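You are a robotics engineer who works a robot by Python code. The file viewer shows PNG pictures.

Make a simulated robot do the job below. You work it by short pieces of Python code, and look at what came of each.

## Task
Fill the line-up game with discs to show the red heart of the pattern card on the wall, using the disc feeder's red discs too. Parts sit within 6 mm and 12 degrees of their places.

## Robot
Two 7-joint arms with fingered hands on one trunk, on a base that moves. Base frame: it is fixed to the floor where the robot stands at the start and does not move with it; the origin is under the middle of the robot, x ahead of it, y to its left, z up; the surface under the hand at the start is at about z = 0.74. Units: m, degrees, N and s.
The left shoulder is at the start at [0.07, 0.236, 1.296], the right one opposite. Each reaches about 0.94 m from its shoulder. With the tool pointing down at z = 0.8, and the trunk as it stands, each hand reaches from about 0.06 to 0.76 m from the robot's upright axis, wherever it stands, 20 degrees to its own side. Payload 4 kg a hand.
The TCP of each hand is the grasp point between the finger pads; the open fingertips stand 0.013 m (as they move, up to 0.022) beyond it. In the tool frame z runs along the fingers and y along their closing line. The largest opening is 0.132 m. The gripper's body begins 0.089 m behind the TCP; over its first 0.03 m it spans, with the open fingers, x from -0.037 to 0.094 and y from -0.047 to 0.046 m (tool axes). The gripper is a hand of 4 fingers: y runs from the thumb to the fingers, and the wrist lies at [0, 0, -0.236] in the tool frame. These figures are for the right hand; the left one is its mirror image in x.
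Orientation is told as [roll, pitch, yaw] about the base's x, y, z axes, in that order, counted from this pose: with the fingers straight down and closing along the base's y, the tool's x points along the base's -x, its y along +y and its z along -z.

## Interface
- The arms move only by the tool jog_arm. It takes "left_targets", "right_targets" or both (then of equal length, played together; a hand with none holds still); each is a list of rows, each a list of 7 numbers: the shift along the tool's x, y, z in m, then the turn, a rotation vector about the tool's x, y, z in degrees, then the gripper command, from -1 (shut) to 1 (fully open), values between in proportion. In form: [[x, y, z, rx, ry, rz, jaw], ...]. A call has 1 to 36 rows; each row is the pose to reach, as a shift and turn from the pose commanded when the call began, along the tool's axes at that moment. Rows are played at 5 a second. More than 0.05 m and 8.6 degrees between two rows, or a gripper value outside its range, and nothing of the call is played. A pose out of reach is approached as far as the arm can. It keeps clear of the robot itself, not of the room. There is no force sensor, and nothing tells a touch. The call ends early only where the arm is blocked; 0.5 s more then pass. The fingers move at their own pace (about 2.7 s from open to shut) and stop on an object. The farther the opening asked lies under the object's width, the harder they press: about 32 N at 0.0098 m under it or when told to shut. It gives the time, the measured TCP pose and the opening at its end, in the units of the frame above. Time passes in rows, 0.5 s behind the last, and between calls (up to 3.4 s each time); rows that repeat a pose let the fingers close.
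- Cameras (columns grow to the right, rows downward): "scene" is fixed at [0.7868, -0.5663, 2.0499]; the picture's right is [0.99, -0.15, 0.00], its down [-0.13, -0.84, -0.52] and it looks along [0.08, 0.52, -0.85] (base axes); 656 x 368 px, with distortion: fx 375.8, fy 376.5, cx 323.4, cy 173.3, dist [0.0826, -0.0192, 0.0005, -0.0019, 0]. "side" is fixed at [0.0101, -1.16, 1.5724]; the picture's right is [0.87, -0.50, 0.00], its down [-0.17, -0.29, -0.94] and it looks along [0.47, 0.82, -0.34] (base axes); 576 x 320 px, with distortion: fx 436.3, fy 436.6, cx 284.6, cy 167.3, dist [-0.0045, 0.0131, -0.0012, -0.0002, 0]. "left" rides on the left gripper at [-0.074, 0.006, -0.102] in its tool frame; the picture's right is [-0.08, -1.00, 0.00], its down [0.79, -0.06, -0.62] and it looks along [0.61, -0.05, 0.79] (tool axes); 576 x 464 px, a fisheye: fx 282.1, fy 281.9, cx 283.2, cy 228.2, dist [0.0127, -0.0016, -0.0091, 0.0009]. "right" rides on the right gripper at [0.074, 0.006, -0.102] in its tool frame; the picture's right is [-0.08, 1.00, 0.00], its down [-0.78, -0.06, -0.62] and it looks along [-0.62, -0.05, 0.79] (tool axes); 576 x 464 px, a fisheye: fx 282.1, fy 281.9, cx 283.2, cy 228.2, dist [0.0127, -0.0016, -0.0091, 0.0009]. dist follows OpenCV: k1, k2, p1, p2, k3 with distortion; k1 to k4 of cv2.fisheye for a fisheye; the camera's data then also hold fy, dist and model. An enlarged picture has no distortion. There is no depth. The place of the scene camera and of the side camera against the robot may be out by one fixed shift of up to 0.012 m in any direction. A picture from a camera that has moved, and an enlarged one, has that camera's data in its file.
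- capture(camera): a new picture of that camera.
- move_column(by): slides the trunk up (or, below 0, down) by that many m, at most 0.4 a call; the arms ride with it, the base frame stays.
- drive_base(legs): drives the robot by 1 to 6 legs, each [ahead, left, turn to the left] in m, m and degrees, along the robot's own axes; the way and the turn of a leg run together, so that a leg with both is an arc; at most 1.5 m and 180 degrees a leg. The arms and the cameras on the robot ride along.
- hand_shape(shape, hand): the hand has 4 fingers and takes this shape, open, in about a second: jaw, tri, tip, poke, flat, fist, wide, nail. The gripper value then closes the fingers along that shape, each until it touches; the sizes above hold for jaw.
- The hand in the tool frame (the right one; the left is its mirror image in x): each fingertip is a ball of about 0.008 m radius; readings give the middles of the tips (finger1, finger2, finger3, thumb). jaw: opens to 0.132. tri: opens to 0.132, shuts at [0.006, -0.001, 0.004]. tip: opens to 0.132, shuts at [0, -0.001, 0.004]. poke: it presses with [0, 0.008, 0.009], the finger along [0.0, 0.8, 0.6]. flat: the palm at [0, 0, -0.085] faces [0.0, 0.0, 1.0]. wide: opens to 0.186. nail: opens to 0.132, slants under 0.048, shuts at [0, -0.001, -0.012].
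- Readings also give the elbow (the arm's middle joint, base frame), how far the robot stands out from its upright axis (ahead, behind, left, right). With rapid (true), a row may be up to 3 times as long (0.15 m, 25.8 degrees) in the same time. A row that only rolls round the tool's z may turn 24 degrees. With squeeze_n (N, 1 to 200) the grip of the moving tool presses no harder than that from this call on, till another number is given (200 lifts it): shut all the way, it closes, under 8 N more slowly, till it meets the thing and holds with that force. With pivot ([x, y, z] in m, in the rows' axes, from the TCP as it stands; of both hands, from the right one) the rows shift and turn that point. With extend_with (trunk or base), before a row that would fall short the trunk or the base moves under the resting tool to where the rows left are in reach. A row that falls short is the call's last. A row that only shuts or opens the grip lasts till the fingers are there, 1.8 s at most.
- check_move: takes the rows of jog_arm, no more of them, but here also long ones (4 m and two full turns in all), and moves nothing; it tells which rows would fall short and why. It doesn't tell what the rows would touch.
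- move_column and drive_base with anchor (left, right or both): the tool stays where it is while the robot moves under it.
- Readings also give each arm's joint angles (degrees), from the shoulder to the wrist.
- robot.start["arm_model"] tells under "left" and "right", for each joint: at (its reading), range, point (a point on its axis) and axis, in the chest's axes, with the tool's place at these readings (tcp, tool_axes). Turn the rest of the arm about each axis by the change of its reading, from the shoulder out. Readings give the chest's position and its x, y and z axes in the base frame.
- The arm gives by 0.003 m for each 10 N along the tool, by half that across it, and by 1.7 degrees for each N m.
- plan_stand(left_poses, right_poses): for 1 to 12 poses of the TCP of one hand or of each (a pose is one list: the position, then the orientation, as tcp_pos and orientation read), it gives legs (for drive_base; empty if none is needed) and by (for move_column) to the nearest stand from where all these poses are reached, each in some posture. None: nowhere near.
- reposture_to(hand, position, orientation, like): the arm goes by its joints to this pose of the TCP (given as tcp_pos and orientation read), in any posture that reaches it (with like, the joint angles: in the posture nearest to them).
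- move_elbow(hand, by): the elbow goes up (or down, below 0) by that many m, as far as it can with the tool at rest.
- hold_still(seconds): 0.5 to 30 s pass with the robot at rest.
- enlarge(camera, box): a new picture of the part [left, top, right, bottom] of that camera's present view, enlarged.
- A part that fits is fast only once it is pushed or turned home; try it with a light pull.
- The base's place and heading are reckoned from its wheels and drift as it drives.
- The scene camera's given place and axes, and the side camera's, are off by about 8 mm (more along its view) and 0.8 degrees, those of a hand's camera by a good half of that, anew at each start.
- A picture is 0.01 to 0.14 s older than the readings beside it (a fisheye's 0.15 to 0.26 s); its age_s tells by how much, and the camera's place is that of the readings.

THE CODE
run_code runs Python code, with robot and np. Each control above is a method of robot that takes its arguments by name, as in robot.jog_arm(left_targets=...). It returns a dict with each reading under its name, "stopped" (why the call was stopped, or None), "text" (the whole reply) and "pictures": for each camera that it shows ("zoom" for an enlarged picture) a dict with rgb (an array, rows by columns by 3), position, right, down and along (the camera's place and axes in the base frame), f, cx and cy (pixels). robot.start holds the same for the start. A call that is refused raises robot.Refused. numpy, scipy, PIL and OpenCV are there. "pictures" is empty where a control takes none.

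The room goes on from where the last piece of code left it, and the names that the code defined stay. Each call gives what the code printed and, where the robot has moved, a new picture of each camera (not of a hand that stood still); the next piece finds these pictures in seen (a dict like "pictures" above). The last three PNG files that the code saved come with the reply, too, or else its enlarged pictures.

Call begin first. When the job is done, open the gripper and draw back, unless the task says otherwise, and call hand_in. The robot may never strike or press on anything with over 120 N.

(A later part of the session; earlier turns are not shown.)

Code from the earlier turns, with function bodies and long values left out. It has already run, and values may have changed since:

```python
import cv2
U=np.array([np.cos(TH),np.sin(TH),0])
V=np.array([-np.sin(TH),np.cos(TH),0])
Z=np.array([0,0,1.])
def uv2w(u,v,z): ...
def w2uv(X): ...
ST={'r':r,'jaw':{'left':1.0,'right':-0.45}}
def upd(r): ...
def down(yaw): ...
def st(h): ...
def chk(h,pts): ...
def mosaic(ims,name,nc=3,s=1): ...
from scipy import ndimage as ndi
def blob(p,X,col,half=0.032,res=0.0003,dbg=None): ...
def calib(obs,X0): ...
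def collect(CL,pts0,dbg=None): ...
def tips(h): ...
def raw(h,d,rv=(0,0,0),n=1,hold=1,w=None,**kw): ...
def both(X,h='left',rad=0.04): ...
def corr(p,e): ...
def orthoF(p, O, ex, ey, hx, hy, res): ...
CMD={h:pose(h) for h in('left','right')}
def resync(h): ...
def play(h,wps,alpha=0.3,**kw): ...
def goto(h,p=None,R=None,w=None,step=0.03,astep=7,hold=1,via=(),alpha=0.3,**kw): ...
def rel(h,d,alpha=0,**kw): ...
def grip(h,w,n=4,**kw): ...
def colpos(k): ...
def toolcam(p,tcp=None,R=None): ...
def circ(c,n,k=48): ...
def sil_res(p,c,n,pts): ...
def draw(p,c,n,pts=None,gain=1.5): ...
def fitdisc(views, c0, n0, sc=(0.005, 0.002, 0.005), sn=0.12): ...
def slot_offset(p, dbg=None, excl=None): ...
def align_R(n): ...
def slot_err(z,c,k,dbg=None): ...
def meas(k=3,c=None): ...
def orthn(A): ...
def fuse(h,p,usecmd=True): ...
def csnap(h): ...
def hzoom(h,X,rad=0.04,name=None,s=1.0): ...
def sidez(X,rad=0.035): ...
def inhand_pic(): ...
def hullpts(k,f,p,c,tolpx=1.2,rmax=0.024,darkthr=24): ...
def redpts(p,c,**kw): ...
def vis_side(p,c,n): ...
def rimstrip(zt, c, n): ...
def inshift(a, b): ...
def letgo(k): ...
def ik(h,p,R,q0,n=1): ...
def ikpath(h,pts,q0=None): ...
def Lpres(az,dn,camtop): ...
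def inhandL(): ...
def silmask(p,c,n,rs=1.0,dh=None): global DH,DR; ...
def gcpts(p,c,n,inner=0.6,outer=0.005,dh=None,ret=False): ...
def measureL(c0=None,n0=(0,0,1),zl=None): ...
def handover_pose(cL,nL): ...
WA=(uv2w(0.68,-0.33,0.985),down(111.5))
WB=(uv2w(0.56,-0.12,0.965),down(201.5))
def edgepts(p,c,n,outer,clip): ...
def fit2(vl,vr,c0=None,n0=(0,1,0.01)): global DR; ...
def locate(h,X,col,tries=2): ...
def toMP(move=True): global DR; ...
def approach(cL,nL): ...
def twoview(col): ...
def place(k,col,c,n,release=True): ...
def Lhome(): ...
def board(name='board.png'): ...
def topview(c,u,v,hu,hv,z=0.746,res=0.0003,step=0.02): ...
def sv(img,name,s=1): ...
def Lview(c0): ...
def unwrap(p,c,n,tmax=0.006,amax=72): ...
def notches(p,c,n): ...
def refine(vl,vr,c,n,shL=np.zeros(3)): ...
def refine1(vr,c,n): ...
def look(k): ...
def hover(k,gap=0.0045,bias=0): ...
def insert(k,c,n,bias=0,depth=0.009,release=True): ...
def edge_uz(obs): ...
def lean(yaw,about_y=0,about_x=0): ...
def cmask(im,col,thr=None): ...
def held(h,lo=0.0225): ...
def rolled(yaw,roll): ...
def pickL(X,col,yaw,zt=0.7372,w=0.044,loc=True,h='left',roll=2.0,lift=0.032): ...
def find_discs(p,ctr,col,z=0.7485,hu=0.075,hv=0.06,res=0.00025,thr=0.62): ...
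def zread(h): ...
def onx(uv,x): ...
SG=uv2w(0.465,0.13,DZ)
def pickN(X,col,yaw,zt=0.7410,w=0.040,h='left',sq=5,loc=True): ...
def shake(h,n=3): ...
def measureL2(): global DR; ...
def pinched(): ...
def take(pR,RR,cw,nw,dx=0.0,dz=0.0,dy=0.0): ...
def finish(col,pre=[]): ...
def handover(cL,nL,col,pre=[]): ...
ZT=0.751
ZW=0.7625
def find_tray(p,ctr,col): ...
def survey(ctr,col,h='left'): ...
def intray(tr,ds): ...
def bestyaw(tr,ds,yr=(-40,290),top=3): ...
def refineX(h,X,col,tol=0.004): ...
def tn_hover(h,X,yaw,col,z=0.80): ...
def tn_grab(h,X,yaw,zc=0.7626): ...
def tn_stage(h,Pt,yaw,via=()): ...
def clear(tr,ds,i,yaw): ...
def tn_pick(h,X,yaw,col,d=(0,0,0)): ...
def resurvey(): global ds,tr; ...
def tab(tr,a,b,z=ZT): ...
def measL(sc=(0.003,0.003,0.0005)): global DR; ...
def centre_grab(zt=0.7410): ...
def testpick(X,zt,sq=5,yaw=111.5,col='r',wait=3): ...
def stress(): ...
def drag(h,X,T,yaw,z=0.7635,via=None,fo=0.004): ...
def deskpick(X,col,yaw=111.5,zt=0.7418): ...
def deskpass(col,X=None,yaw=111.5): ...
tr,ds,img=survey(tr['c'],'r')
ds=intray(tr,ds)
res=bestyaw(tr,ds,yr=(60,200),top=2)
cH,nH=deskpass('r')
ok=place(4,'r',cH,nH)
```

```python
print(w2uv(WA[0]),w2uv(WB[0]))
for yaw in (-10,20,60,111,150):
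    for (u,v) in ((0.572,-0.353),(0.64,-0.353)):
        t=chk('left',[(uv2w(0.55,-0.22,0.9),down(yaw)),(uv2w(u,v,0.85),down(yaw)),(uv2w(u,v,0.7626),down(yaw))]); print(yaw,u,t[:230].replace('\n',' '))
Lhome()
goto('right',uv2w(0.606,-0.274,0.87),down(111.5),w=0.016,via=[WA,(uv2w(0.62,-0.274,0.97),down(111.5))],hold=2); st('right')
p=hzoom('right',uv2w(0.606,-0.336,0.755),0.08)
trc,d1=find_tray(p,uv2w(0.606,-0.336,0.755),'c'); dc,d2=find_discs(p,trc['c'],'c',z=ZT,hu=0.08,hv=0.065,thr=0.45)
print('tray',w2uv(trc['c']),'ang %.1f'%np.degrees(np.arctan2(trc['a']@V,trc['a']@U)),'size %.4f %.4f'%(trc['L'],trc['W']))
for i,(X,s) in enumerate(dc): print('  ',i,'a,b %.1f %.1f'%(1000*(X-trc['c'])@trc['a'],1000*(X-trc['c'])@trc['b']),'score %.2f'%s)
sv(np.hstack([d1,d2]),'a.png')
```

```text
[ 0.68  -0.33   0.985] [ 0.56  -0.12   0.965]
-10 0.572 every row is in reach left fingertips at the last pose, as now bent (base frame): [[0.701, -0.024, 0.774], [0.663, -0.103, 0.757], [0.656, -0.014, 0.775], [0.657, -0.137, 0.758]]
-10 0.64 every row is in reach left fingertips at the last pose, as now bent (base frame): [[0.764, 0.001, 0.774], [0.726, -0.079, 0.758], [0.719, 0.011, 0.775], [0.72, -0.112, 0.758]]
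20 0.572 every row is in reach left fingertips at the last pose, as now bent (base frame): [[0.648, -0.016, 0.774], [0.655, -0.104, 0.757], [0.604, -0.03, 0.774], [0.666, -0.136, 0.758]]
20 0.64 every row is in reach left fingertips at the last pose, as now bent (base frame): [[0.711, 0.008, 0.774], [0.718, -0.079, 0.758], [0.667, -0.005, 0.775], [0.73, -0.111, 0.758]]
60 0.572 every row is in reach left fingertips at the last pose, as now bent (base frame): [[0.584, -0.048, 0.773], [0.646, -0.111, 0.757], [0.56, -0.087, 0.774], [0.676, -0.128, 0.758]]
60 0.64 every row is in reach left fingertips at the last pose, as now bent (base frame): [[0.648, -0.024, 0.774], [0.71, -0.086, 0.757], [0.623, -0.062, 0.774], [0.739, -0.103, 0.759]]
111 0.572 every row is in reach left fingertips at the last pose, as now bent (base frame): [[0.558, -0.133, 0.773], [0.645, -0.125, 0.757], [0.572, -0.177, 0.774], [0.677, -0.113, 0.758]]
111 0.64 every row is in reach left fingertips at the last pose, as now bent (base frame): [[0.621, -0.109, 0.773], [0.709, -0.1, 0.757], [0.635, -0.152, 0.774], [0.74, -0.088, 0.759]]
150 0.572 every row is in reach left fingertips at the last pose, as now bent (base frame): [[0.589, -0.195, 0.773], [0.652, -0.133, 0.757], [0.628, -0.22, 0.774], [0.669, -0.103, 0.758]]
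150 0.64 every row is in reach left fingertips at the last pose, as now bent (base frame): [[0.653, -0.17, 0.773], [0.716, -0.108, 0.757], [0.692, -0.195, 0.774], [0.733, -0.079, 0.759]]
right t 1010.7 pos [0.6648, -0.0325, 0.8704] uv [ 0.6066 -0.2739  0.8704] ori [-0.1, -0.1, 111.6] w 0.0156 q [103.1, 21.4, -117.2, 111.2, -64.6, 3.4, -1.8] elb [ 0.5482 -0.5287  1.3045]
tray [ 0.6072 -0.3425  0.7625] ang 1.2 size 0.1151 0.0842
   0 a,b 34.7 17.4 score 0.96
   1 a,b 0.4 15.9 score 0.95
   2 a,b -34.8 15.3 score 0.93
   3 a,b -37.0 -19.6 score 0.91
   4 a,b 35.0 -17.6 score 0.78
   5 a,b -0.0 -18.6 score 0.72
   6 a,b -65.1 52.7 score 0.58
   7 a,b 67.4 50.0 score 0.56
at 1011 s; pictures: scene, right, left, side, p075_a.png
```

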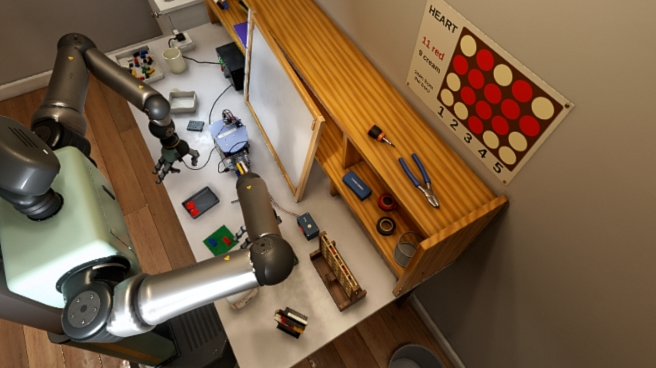

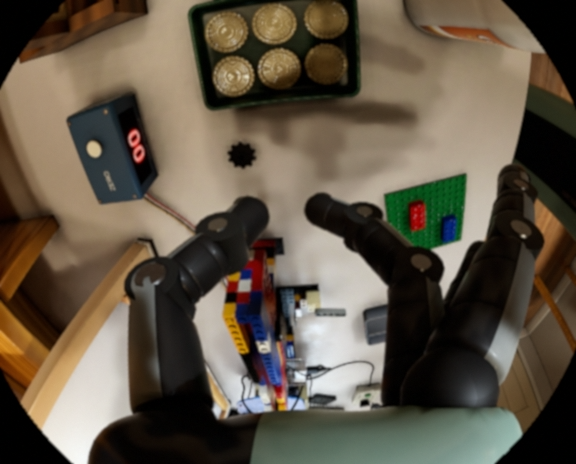

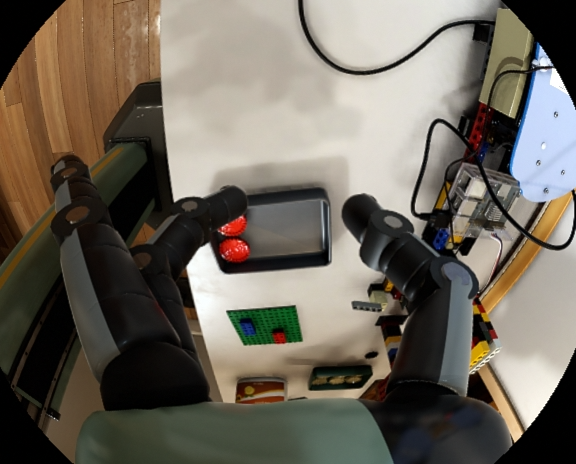

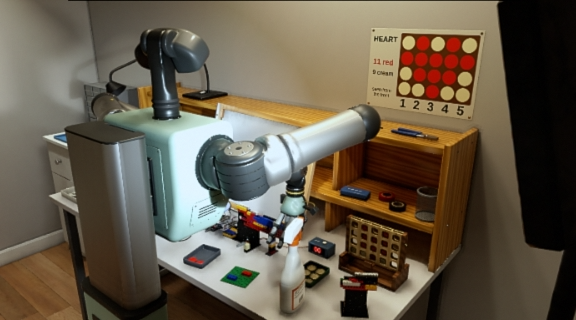

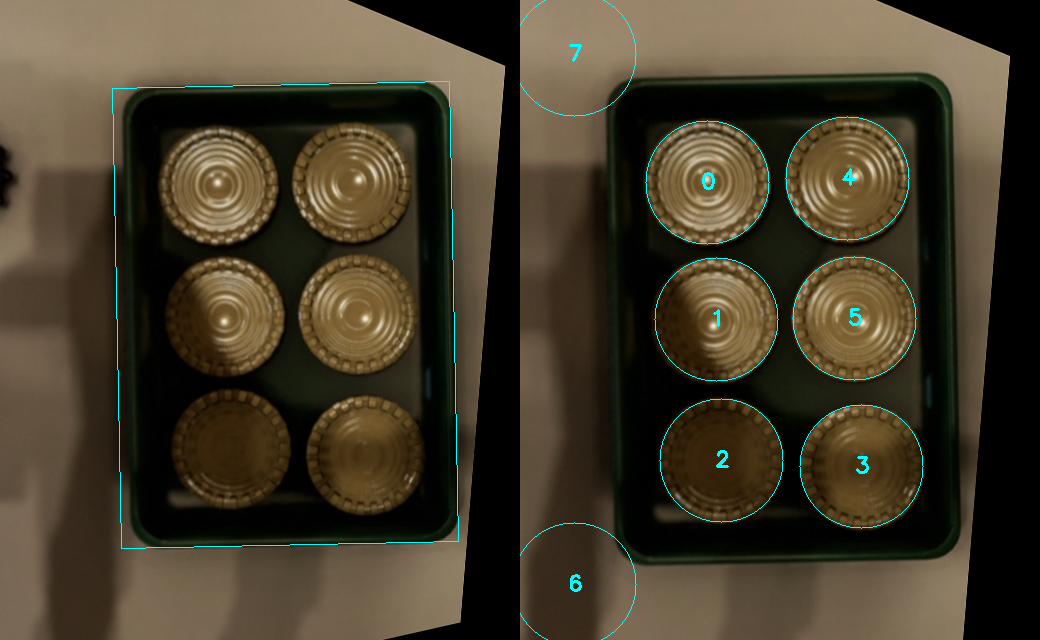

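```python
trc['c']=trc['c']-trc['b']*0.0016; trc['W']=0.0808; trc['L']=0.1146
dc=intray(trc,[X for X,s in dc]); res=bestyaw(trc,dc,yr=(-20,160),top=2)
RP=(uv2w(0.735,-0.58,1.0),down(111.5))
goto('right',*RP,via=[(uv2w(0.62,-0.274,0.97),down(111.5)),WA])
LV=(uv2w(0.53,-0.20,0.88),down(80))
goto('left',uv2w(0.60,-0.335,0.85),down(70),w=0.016,via=[LV,(uv2w(0.60,-0.29,0.87),down(70))],hold=2); st('left')
p=hzoom('left',trc['c'],0.08); o,d=find_discs(p,trc['c'],'c',z=ZT,hu=0.08,hv=0.065,thr=0.4); sv(d,'a.png')
for X,s in o: print(np.round([1000*(X-trc['c'])@trc['a'],1000*(X-trc['c'])@trc['b'],s],2))
```

```text
0 yaw 157 [ 4.2 20.  21.6 -1.   1.2]
0 yaw 79 [ 2.5  9.5 -4.8 -1.6 -3.4]
1 yaw 151 [ 3.7  3.1 21.5  1.6  2.9]
1 yaw 91 [ 0.3  0.8  0.7 15.2 19.7]
2 yaw -20 [ 6.5  4.6 -6.5  0.4 13.4]
2 yaw 67 [20.   6.9 -6.7 19.3 47.5]
3 yaw -20 [ 4.  20.  20.  -1.8 -2.6]
3 yaw -2 [-0.2 20.  14.5 -2.9 -0.8]
4 yaw 70 [ 5.6 20.  23.2 -0.6  0.1]
4 yaw 49 [ 0.6 20.  17.1 -0.7 -0.4]
5 yaw 73 [ 6.4  5.2 22.3  1.8  4.5]
5 yaw 112 [ 1.6  1.1  9.1 10.4 17.4]
left t 1020.1 pos [0.6796, -0.0912, 0.8494] uv [ 0.5989 -0.3339  0.8494] ori [0.3, -0.1, 69.9] w 0.0149 q [95.1, -14.0, -111.8, 78.9, -68.3, 9.0, -38.3] elb [ 0.5475 -0.0684  1.2645]
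[33.81 21.19  0.92]
[-35.49  19.1    0.91]
[-0.71 20.14  0.91]
[-37.71 -16.11   0.79]
[ 34.09 -14.07   0.72]
[ -0.68 -14.86   0.71]
[-67.92 -50.5    0.59]
[ 65.31 -52.72   0.58]
at 1020 s; pictures: scene, right, left, side, p076_a.png
```

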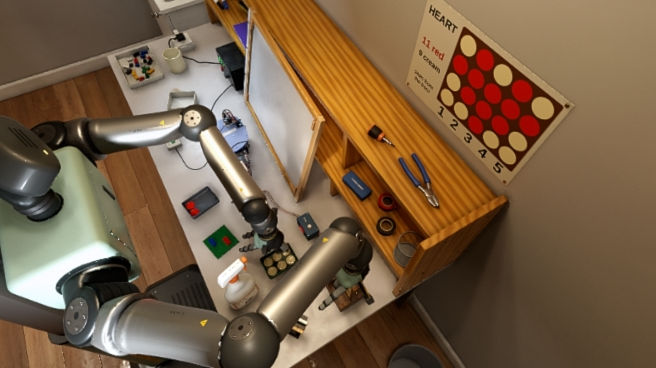

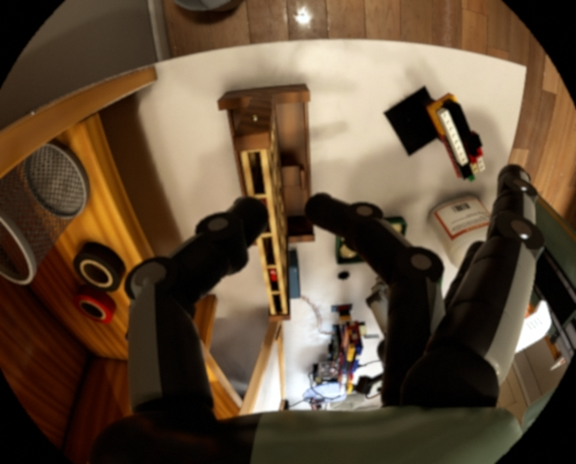

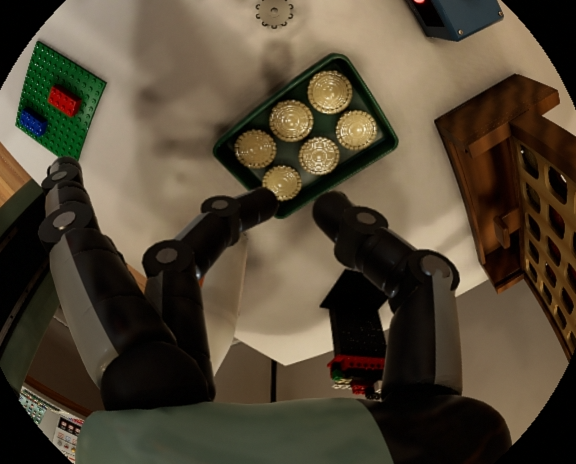

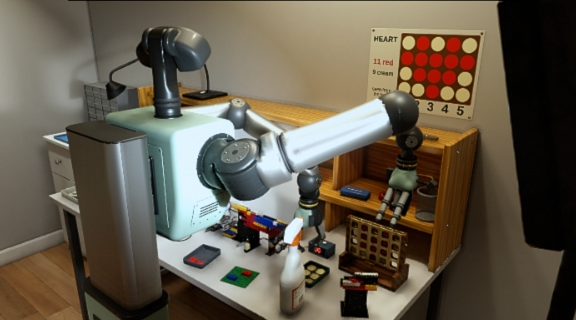

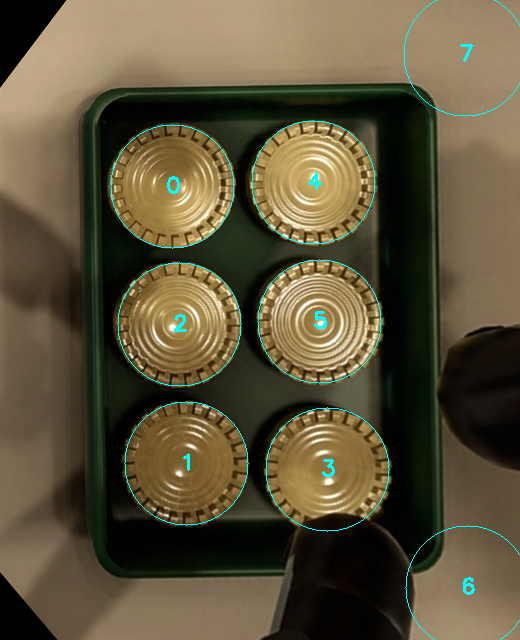

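```python
trc['c']=trc['c']-trc['a']*0.0008+trc['b']*0.0022
dc=intray(trc,[X for X,s in o]); print(np.round(clear(trc,dc,5,73)*1000,1))
tn_pick('left',dc[5],73,'c')
```

```text
[ 6.5  4.8 22.2  1.8  4.5]
  refine [ 0.6 -1.8] score 0.78
  refine [0.3 1. ] score 0.82
  z 0.7695 0.7639 0.7644 w 0.011 0.0112 [[-0.023, 0.0817, 0.0013], [-0.0006, 0.0139, 0.0059], [0.0224, 0.0896, -0.0017], [-0.0005, -0.0171, 0.0039]]
  w 0.0112
at 1027 s; pictures: scene, left, side, p077_b.png
```

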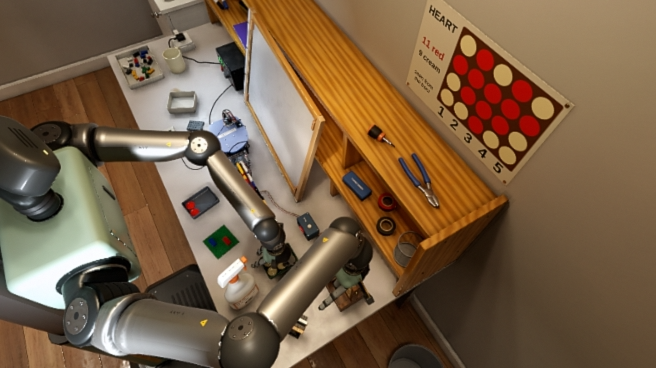

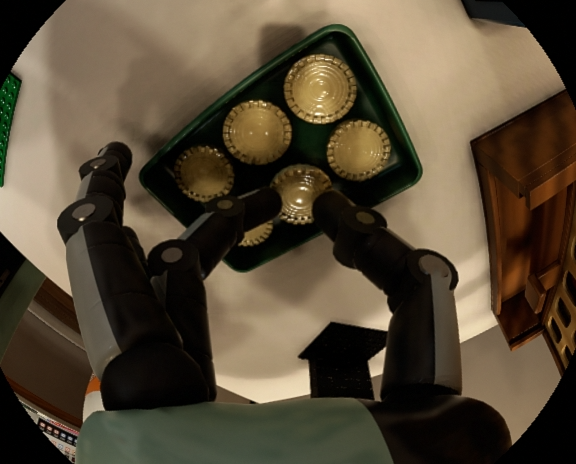

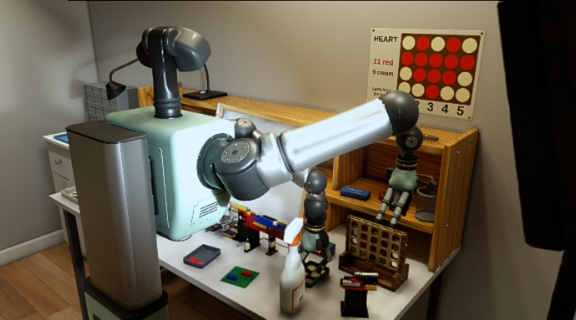

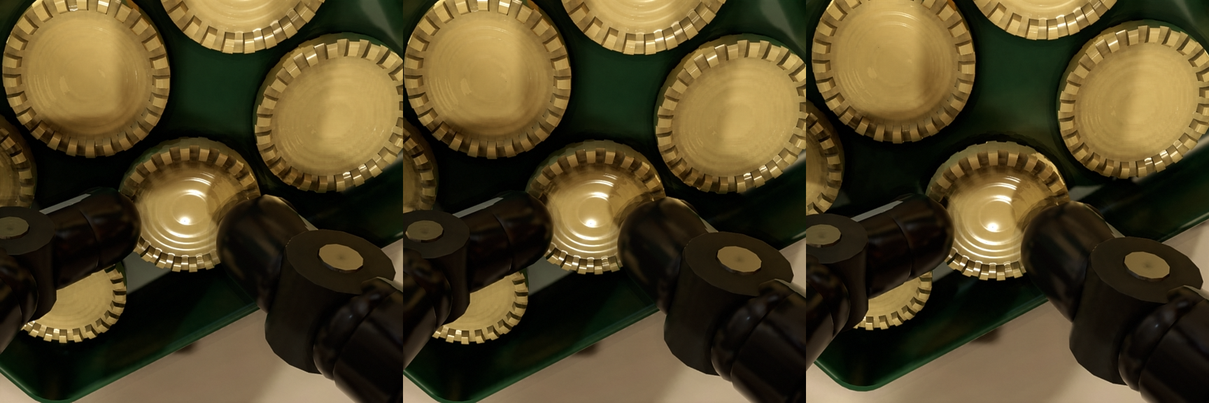

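```python
def cstage():
    R=CMD['left'][1]
    tn_stage('left',SG,111.5,via=[(uv2w(0.585,-0.29,0.805),R),(uv2w(0.52,-0.20,0.81),down(85)),(uv2w(0.48,-0.04,0.81),down(111.5))])
cstage()
cH,nH=deskpass('c')
```

```text
w 0.0112  w 0.0112  disc at [0.4645 0.1303 0.7435] d 0.0321 0.0333 sol 1.00
  disc at [0.4644 0.1303 0.7435] d 0.0324 0.0336 sol 1.00
  pre [-1.1 -0.7 -2.6] res 0.07
  pre [-0.5 -0.8 -2.3] res 0.08
  z 0.7412 0.0236 0.0235
  stress 0.0235 0.0235
  L disc [ 0.0003 -0.002  -0.002 ] [-0.0041 -0.017   0.9998] res 0.05 341
  w 0.0236  w 0.0236  w 0.0236  R width 0.0028 L 0.0237
  pinched? (array([0.002 , 0.0003, 0.013 ]), array([-0.0153,  0.9996, -0.0234]), 90)
R disc [ 0.0013 -0.0003  0.0127] [-0.0084  0.9992  0.0393] cost 10.4 Lshift [-0.8  1.9 -1. ] res [0.08, 0.05]
  notch fit (array([ 0.0013, -0.0004,  0.0127]), array([-0.0119,  0.9988,  0.0481]), 112)
at 1077 s; pictures: scene, right, left, side, p078_a.png
```

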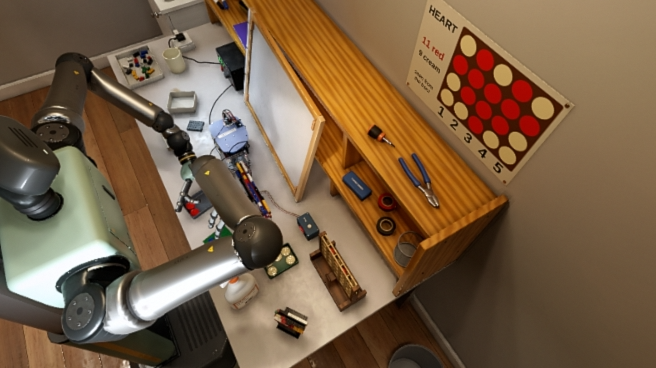

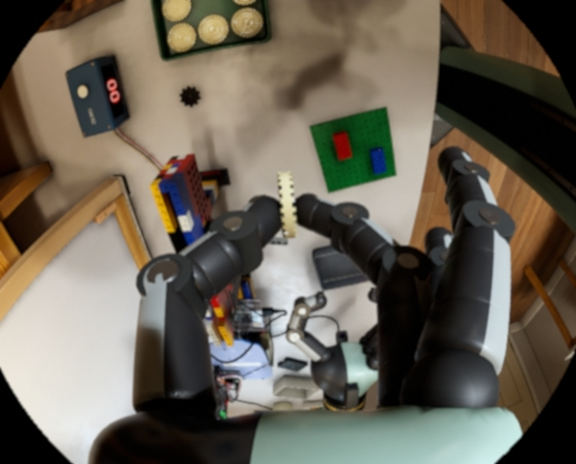

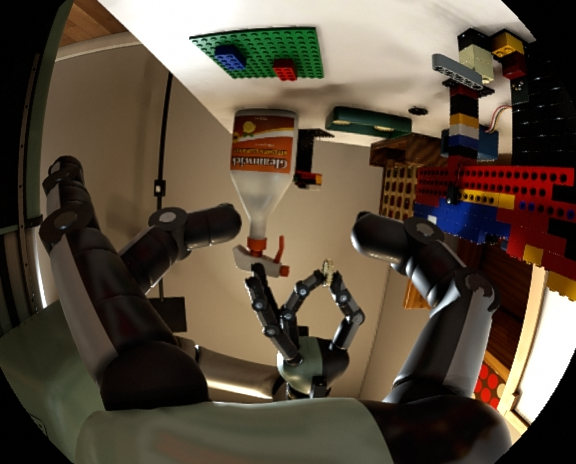

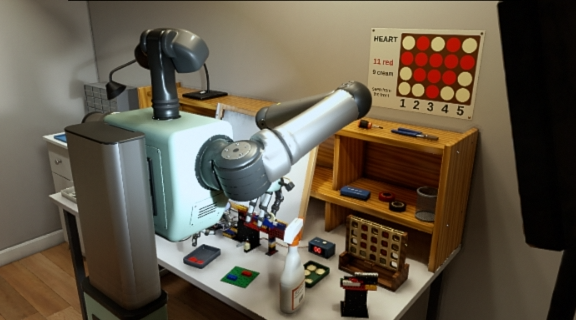

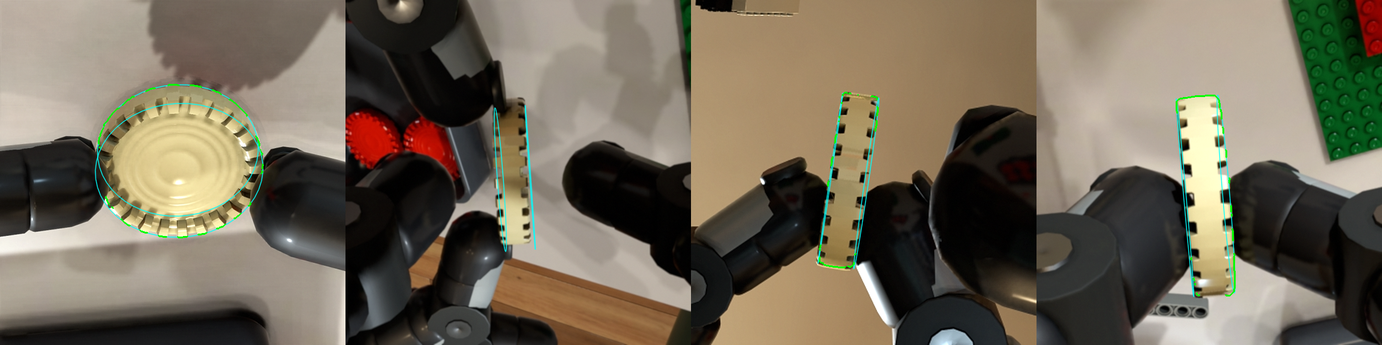

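```python
def csurvey(first=False):
    global dc,trc
    if first:
        Lhome(); upd(robot.hand_shape(shape='tip',hand='left')); goto('right',*RP)
        goto('left',uv2w(0.60,-0.335,0.85),down(70),w=0.016,via=[LV,(uv2w(0.60,-0.29,0.87),down(70))],hold=2)
    else: goto('left',uv2w(0.60,-0.335,0.85),down(70),w=0.016,via=[(np.r_[CMD['left'][0][:2],0.84],CMD['left'][1])],hold=2)
    p=hzoom('left',trc['c'],0.08); o,d=find_discs(p,trc['c'],'c',z=ZT,hu=0.08,hv=0.065,thr=0.5)
    dc=intray(trc,[X for X,s in o]); res=0.00025; O=np.r_[trc['c'][:2],ZW]; im=orthoF(p,O,-V,U,0.065,0.08,res).copy()
    B=np.array([[ (0.065-(q@V))/res,(0.08-q@U)/res] for q in [trc['a']*sa*trc['L']/2+trc['b']*sb*trc['W']/2 for sa,sb in ((1,1),(1,-1),(-1,-1),(-1,1))]])
    cv2.polylines(im,[B.astype(np.int32)],True,(0,255,255),1); sv(np.hstack([im,d]),'s.png')
    for i,X in enumerate(dc): print('  ',i,np.round([1000*(X-trc['c'])@trc['a'],1000*(X-trc['c'])@trc['b']],1))
    print(bestyaw(trc,dc,yr=(-20,160),top=2)[:3])
ok=place(5,'c',cH,nH)
if ok: csurvey(True)
```

```text
hover [-1.1 -0.2  9.9] 123  hover [0.  0.  7.8] 123  hover [-0.  -0.1  4.4] 123 tilt [-0.1 -0.1]
  depth -0.0015 err [ 0.9 -0.7  2.1] lag 0.6 shift [0.   0.   0.99] tilt [-0.1 -0.1] 119
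     again [ 0.4 -0.7  2.1]
  depth 0.0035 err [-0.2  0.5 -3.4] lag 0.1 shift [0. 0. 1.] tilt [-0.1 -0.1] 110
  depth 0.0090 err [-0.3  0.5 -8.9] lag 0.1 shift [ 0.1  -0.6   0.68] tilt [-0.9  0.2] 107
True {1: 'c', 2: 'crrr', 3: 'rrr', 4: 'crrr', 5: 'c'}
   0 [34.3 18.9]
   1 [-35.   17.1]
   2 [-0.3 18.1]
   3 [-37.  -17.9]
   4 [ 34.3 -16.1]
0 yaw 157 [ 4.7 20.  21.6 -0.9  0.7]
0 yaw 79 [ 2.3  9.6 -4.7 -1.2 -3.5]
1 yaw -20 [ 5.8  4.7 -6.6  0.2 13.6]
1 yaw 67 [20.   6.7 -6.9 19.  47.7]
2 yaw 151 [ 3.   3.6 20.8  1.   2.2]
2 yaw 91 [-0.1  0.8  0.  14.5 20.4]
3 yaw -2 [-0.1 20.  14.6 -2.7 -0.6]
3 yaw -20 [ 4.1 20.  20.  -1.8 -2.8]
4 yaw 70 [ 6.5 20.  23.9  0.1 -0.6]
4 yaw 49 [ 0.7 20.  17.8 -0.8 -0.5]
[(np.float64(0.0009692597283588421), 2, 151), (np.float64(-5.027149127598621e-05), 2, 91), (np.float64(-0.0006302184146870218), 4, 70)]
at 1101 s; pictures: scene, right, left, side, p079_ins.png, p080_s.png
```

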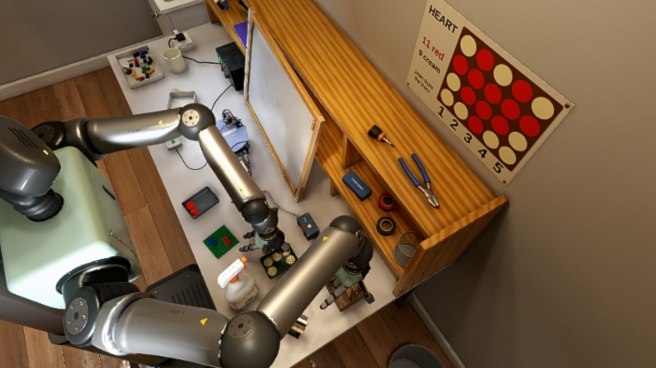

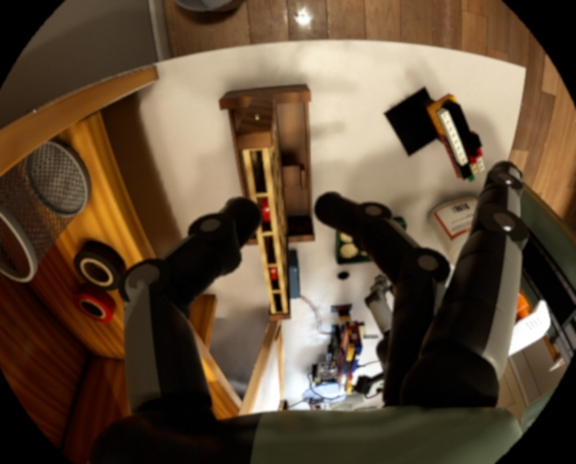

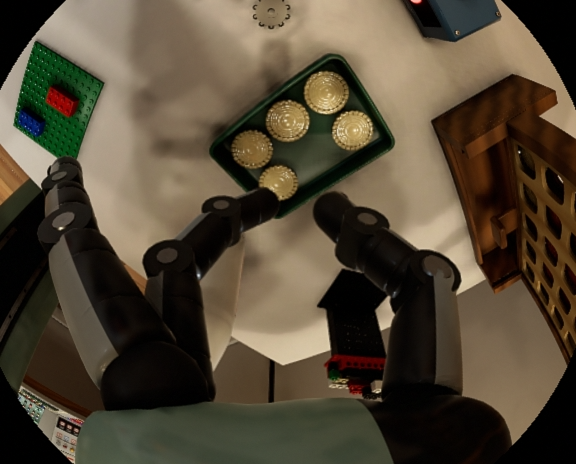

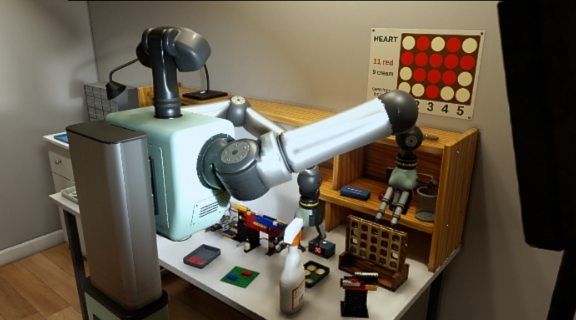

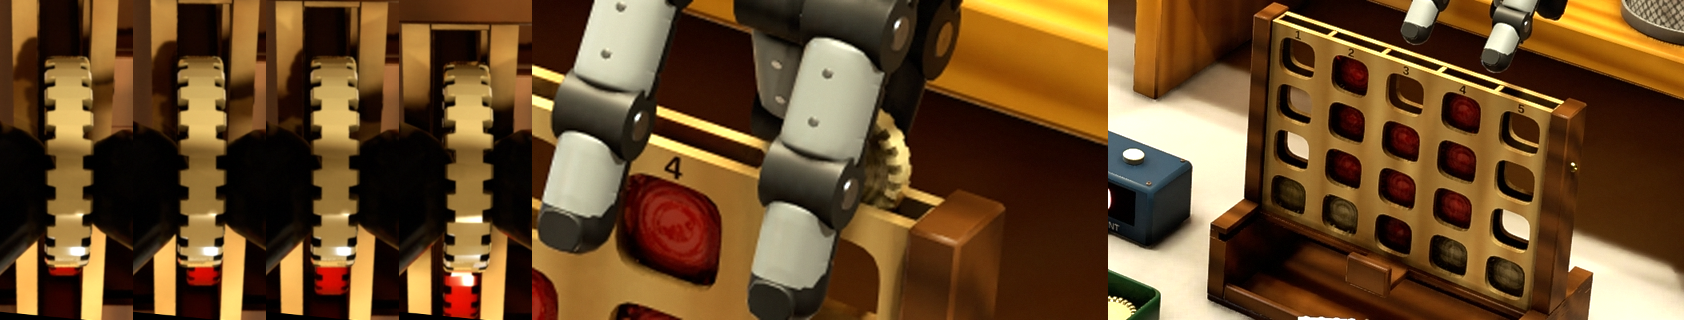

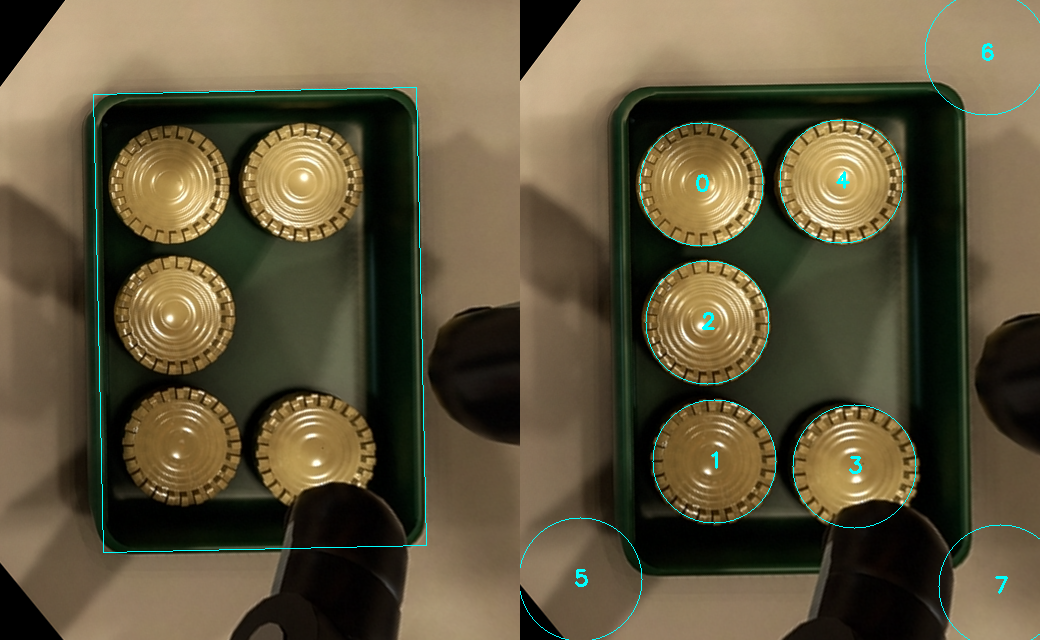

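```python
drag('left',dc[2]-trc['b']*0.003,tab(trc,0.0,-0.009),74,z=0.7638,fo=0.0)
csurvey()
```

```text
drag z 0.7653 0.7626
   0 [-35.6  11.9]
   1 [34.2 13.7]
   2 [ 33.9 -21.6]
   3 [-37.4 -23.4]
   4 [-1.6 -0.3]
0 yaw -20 [14.4  5.  -1.4 -0.4  8.4]
0 yaw 55 [20.   3.8 -4.1 16.2 43.6]
1 yaw 73 [14.2  8.1 -1.2 -0.2 -0.2]
1 yaw 154 [ 3.  20.  24.4  0.1 -1.8]
2 yaw 73 [ 5.6 20.  17.7 -2.7 -3.3]
2 yaw -17 [ 4.2 20.  -4.5 -4.5 12.8]
3 yaw -20 [ 4.4 20.  18.  -5.8  2.7]
3 yaw 58 [ 3.9 20.  -6.7 -6.9 11.9]
4 yaw -5 [ 7.5  9.6  7.6 15.1 13.9]
4 yaw 46 [ 7.4  9.8  7.  14.7 18.2]
[(np.float64(0.007536716677748495), 4, -5), (np.float64(0.006958867124081156), 4, 46), (np.float64(-0.0011862420221575229), 1, 73)]
at 1110 s; pictures: scene, side, p081_s.png
```

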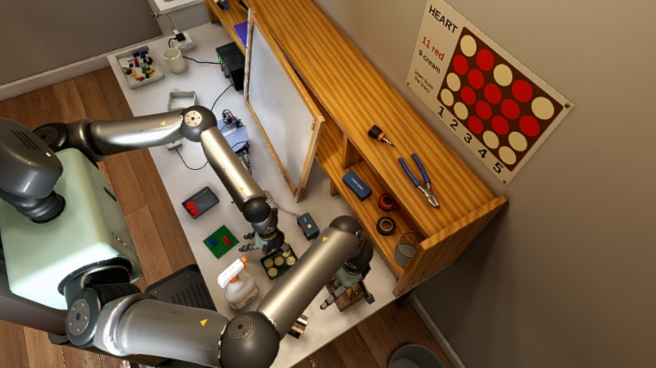

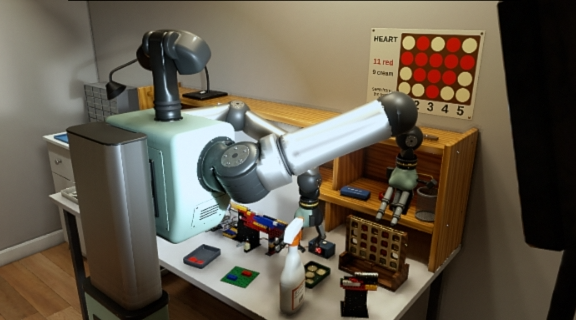

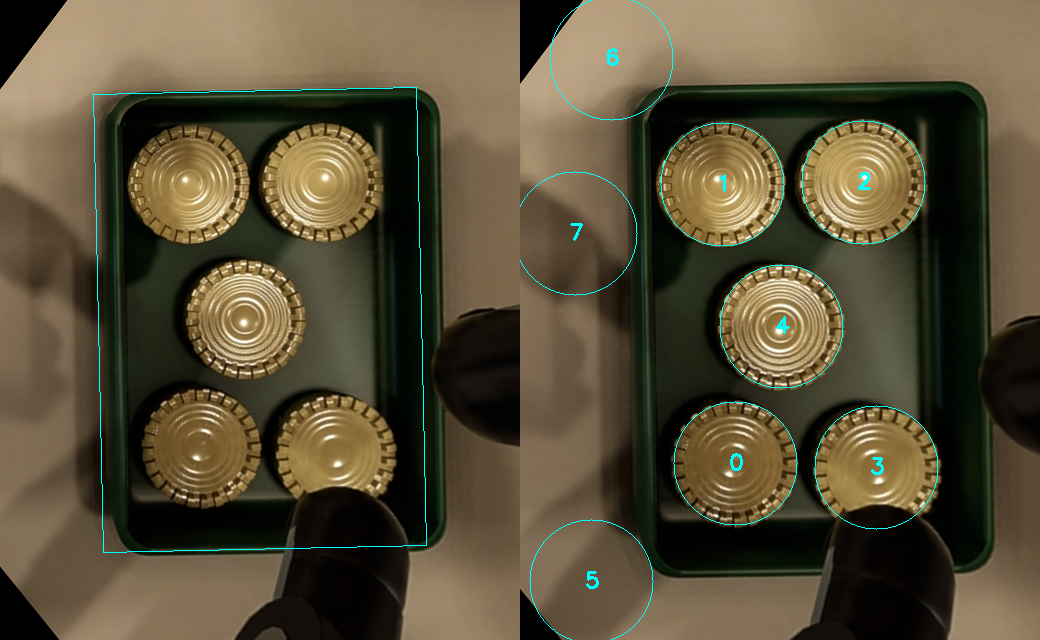

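```python
def ctrack(p):
    global trc
    res=0.00025;hu,hv=0.08,0.065; O=np.r_[trc['c'][:2],ZW]; im=orthoF(p,O,-V,U,hv,hu,res); f=cv2.GaussianBlur(im.astype(np.float32),(0,0),1.0)
    m=ndi.binary_opening(f[...,1]>f[...,0]*1.04,iterations=1); Hh,Ww=m.shape
    W_=lambda r,c:O-V*(c*res-hv)+U*(hu-r*res)
    rp=np.array([W_(r+0.5,np.nonzero(m[r])[0].max()+1) for r in range(Hh//2-160,Hh//2+160,4) if m[r].any()])
    fp=np.array([W_(np.nonzero(m[:,c])[0].min(),c+0.5) for c in range(Ww//2-90,Ww//2+90,4) if m[:,c].any()])
    uu,vv=rp@U,rp@V; k=np.ones(len(uu),bool)
    for i in range(3): co=np.polyfit(uu[k],vv[k],1); e=np.abs(np.polyval(co,uu)-vv); k=e<max(0.0004,np.median(e)*2)
    a=U+V*co[0]; a/=np.linalg.norm(a); b=np.cross(Z,a)
    cb=np.median(rp[k]@b)+trc['W']/2; ca=np.median(fp@a)-trc['L']/2
    trc=dict(trc,c=a*ca+b*cb+Z*ZW,a=a,b=b); print('  tray',w2uv(trc['c']),'ang %.1f'%np.degrees(np.arctan(co[0])))
def clook(yr=(10,100)):
    global dc
    p=hzoom('left',trc['c'],0.08); ctrack(p); o,d=find_discs(p,trc['c'],'c',z=ZT,hu=0.08,hv=0.065,thr=0.5)
    dc=intray(trc,[X for X,s in o]); res=0.00025; O=np.r_[trc['c'][:2],ZW]; im=orthoF(p,O,-V,U,0.065,0.08,res).copy()
    B=np.array([[ (0.065-(q@V))/res,(0.08-q@U)/res] for q in [trc['a']*sa*trc['L']/2+trc['b']*sb*trc['W']/2 for sa,sb in ((1,1),(1,-1),(-1,-1),(-1,1))]])
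    cv2.polylines(im,[B.astype(np.int32)],True,(0,255,255),1); sv(np.hstack([im,d]),'s.png',0.7)
    for i,X in enumerate(dc): print('  ',i,np.round([1000*(X-trc['c'])@trc['a'],1000*(X-trc['c'])@trc['b']],1))
    r=bestyaw(trc,dc,yr=yr,top=1); print(r[:2]); return r
def csurvey(first=False):
    if first:
        Lhome(); upd(robot.hand_shape(shape='tip',hand='left')); goto('right',*RP)
        goto('left',uv2w(0.60,-0.335,0.85),down(70),w=0.016,via=[LV,(uv2w(0.60,-0.29,0.87),down(70))],hold=2)
    else: goto('left',uv2w(0.60,-0.335,0.85),down(70),w=0.016,via=[(np.r_[CMD['left'][0][:2],0.84],CMD['left'][1])],hold=2)
    return clook()
res=clook()
```

```text
tray [ 0.6065 -0.3472  0.7625] ang 1.0
   0 [-35.8  17. ]
   1 [34. 19.]
   2 [ 33.8 -16.2]
   3 [-37.4 -18.2]
   4 [-1.8  4.9]
0 yaw 64 [20.   3.3 -7.  17.7 48.1]
1 yaw 79 [12.1 10.  -4.7 -0.9 -3.6]
2 yaw 49 [ 1.  20.  18.3 -0.9 -0.8]
3 yaw 46 [ 0.9 20.  -3.  -3.2 18.5]
4 yaw 58 [ 3.8  7.7  3.9 21.4 14.3]
[(np.float64(0.0037639051814201477), 4, 58), (np.float64(-0.0008752685191979956), 2, 49)]
at 1110 s; pictures: p082_s.png
```

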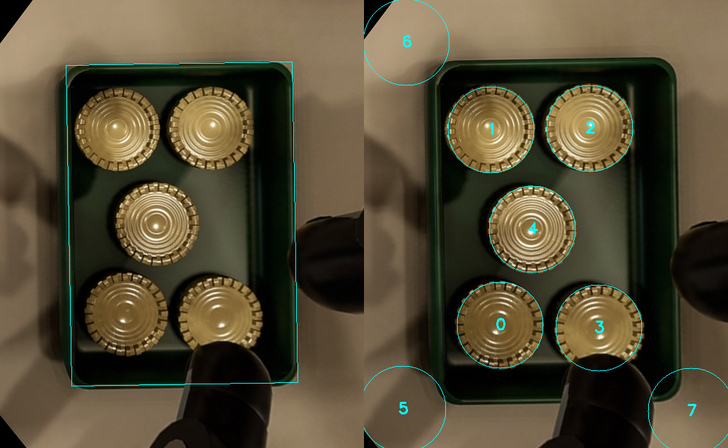

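```python
tn_pick('left',dc[4],58,'c')
cstage()
cH,nH=deskpass('c')
ok=place(5,'c',cH,nH)
if ok: csurvey(True)
```

```text
refine [1.  0.5] score 0.78
  refine [-1.2  0.7] score 0.82
  z 0.7689 0.7627 0.7632 w 0.0097 0.0097 [[-0.0227, 0.0858, 0.0004], [0.0003, 0.0157, 0.0065], [0.0228, 0.0829, -0.0001], [0.0004, -0.0155, 0.0036]]
  w 0.0097  w 0.0097  w 0.0097  disc at [0.4645 0.1287 0.7435] d 0.0322 0.0333 sol 1.00
  disc at [0.4648 0.1278 0.7435] d 0.0327 0.0336 sol 1.00
  pre [-1.5 -0.6 -1.9] res 0.07
  pre [-0.8  0.1 -2.3] res 0.07
  z 0.7415 0.023 0.023
  stress 0.023 0.023
  L disc [-0.0004 -0.0022 -0.002 ] [-0.0125 -0.0026  0.9999] res 0.05 365
  w 0.023  w 0.023  w 0.023  R width 0.0027 L 0.0232
  pinched? (array([ 0.002 , -0.0004,  0.013 ]), array([-0.0098,  1.    , -0.0015]), 110)
R disc [ 0.0005 -0.0001  0.0148] [0.0211 0.9988 0.0442] cost 26.1 Lshift [-0.  -0.3 -2.6] res [0.1, 0.17]
  notch fit (array([ 0.0005, -0.001 ,  0.0147]), array([-0.0014,  0.9929,  0.1187]), 107)
  hover [0.5 0.3 9.9] 124  hover [-0.   0.2  7.7] 126  hover [0.1 0.2 4.6] 124 tilt [-0.4 -0.1]
  depth -0.0015 err [ 0.2 -0.2  1.5] lag -0.0 shift [0.   0.   0.99] tilt [-0.4 -0.1] 123
  depth 0.0035 err [-0.9  0.3 -3.4] lag 0.1 shift [0.   0.   0.98] tilt [-0.5 -0.1] 118
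  depth 0.0090 err [-0.   0.  -9.4] lag -0.4 shift [0.   0.   0.94] tilt [-0.5 -0.1] 123
True {1: 'c', 2: 'crrr', 3: 'rrr', 4: 'crrr', 5: 'cc'}
  tray [ 0.6068 -0.3436  0.7625] ang 1.0
   0 [34.2 18.5]
   1 [-35.1  16.5]
   2 [-36.7 -18.5]
   3 [ 34.1 -16.2]
0 yaw 79 [20.   9.5 -4.2 -1.1 -4.1]
1 yaw 64 [20.   5.9 -6.3 18.5 47.2]
2 yaw 49 [ 1.3 20.  -3.3 -3.1 17.5]
3 yaw 49 [ 0.5 20.  18.1 -0.9 -0.8]
[(np.float64(-0.0009030837062966451), 3, 49), (np.float64(-0.003273233671003465), 2, 49)]
at 1188 s; pictures: scene, side, p084_a.png, p085_ins.png, p086_s.png
```

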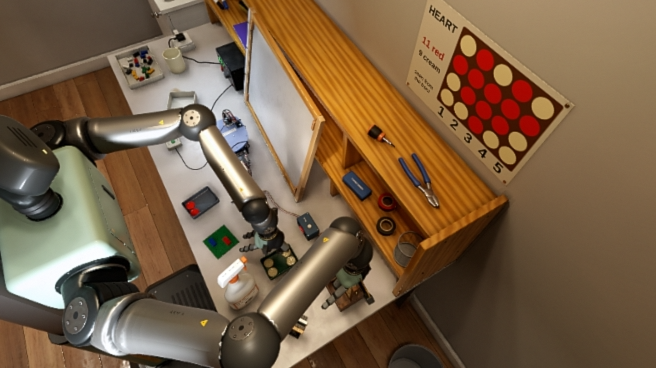

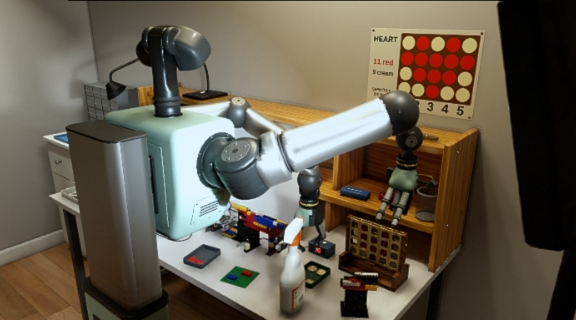

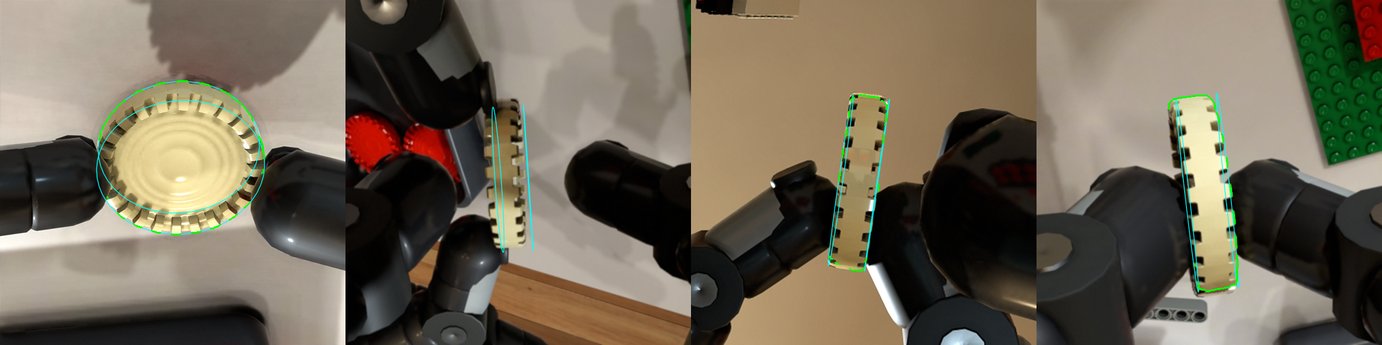

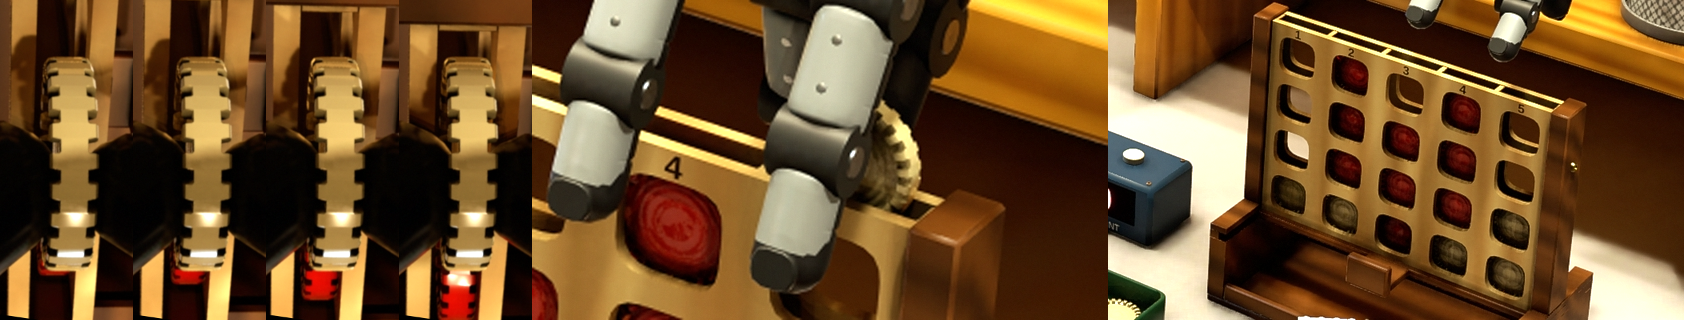

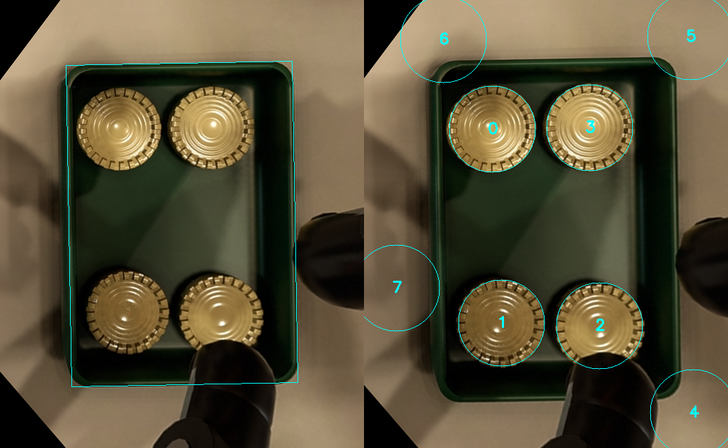

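```python
drag('left',dc[3],tab(trc,-0.006,-0.008),72,z=0.7638,fo=0.003)
res=csurvey()
```

```text
drag z 0.7645 0.7649
  tray [ 0.6053 -0.3464  0.7625] ang 0.9
   0 [-35.6  16.7]
   1 [34.2 18.8]
   2 [-37.2 -18.3]
   3 [  5.9 -11.2]
0 yaw 64 [20.   5.9 -6.8 18.  47.8]
1 yaw 79 [20.  20.  -4.5 -1.1 -4. ]
2 yaw 46 [ 0.7 20.  -2.8 -3.2 18.4]
3 yaw 76 [13.7 20.  24.7  8.2  7.3]
[(np.float64(0.007337658835803302), 3, 76), (np.float64(-0.0032448224817857828), 2, 46)]
at 1198 s; pictures: scene, side, p087_s.png
```

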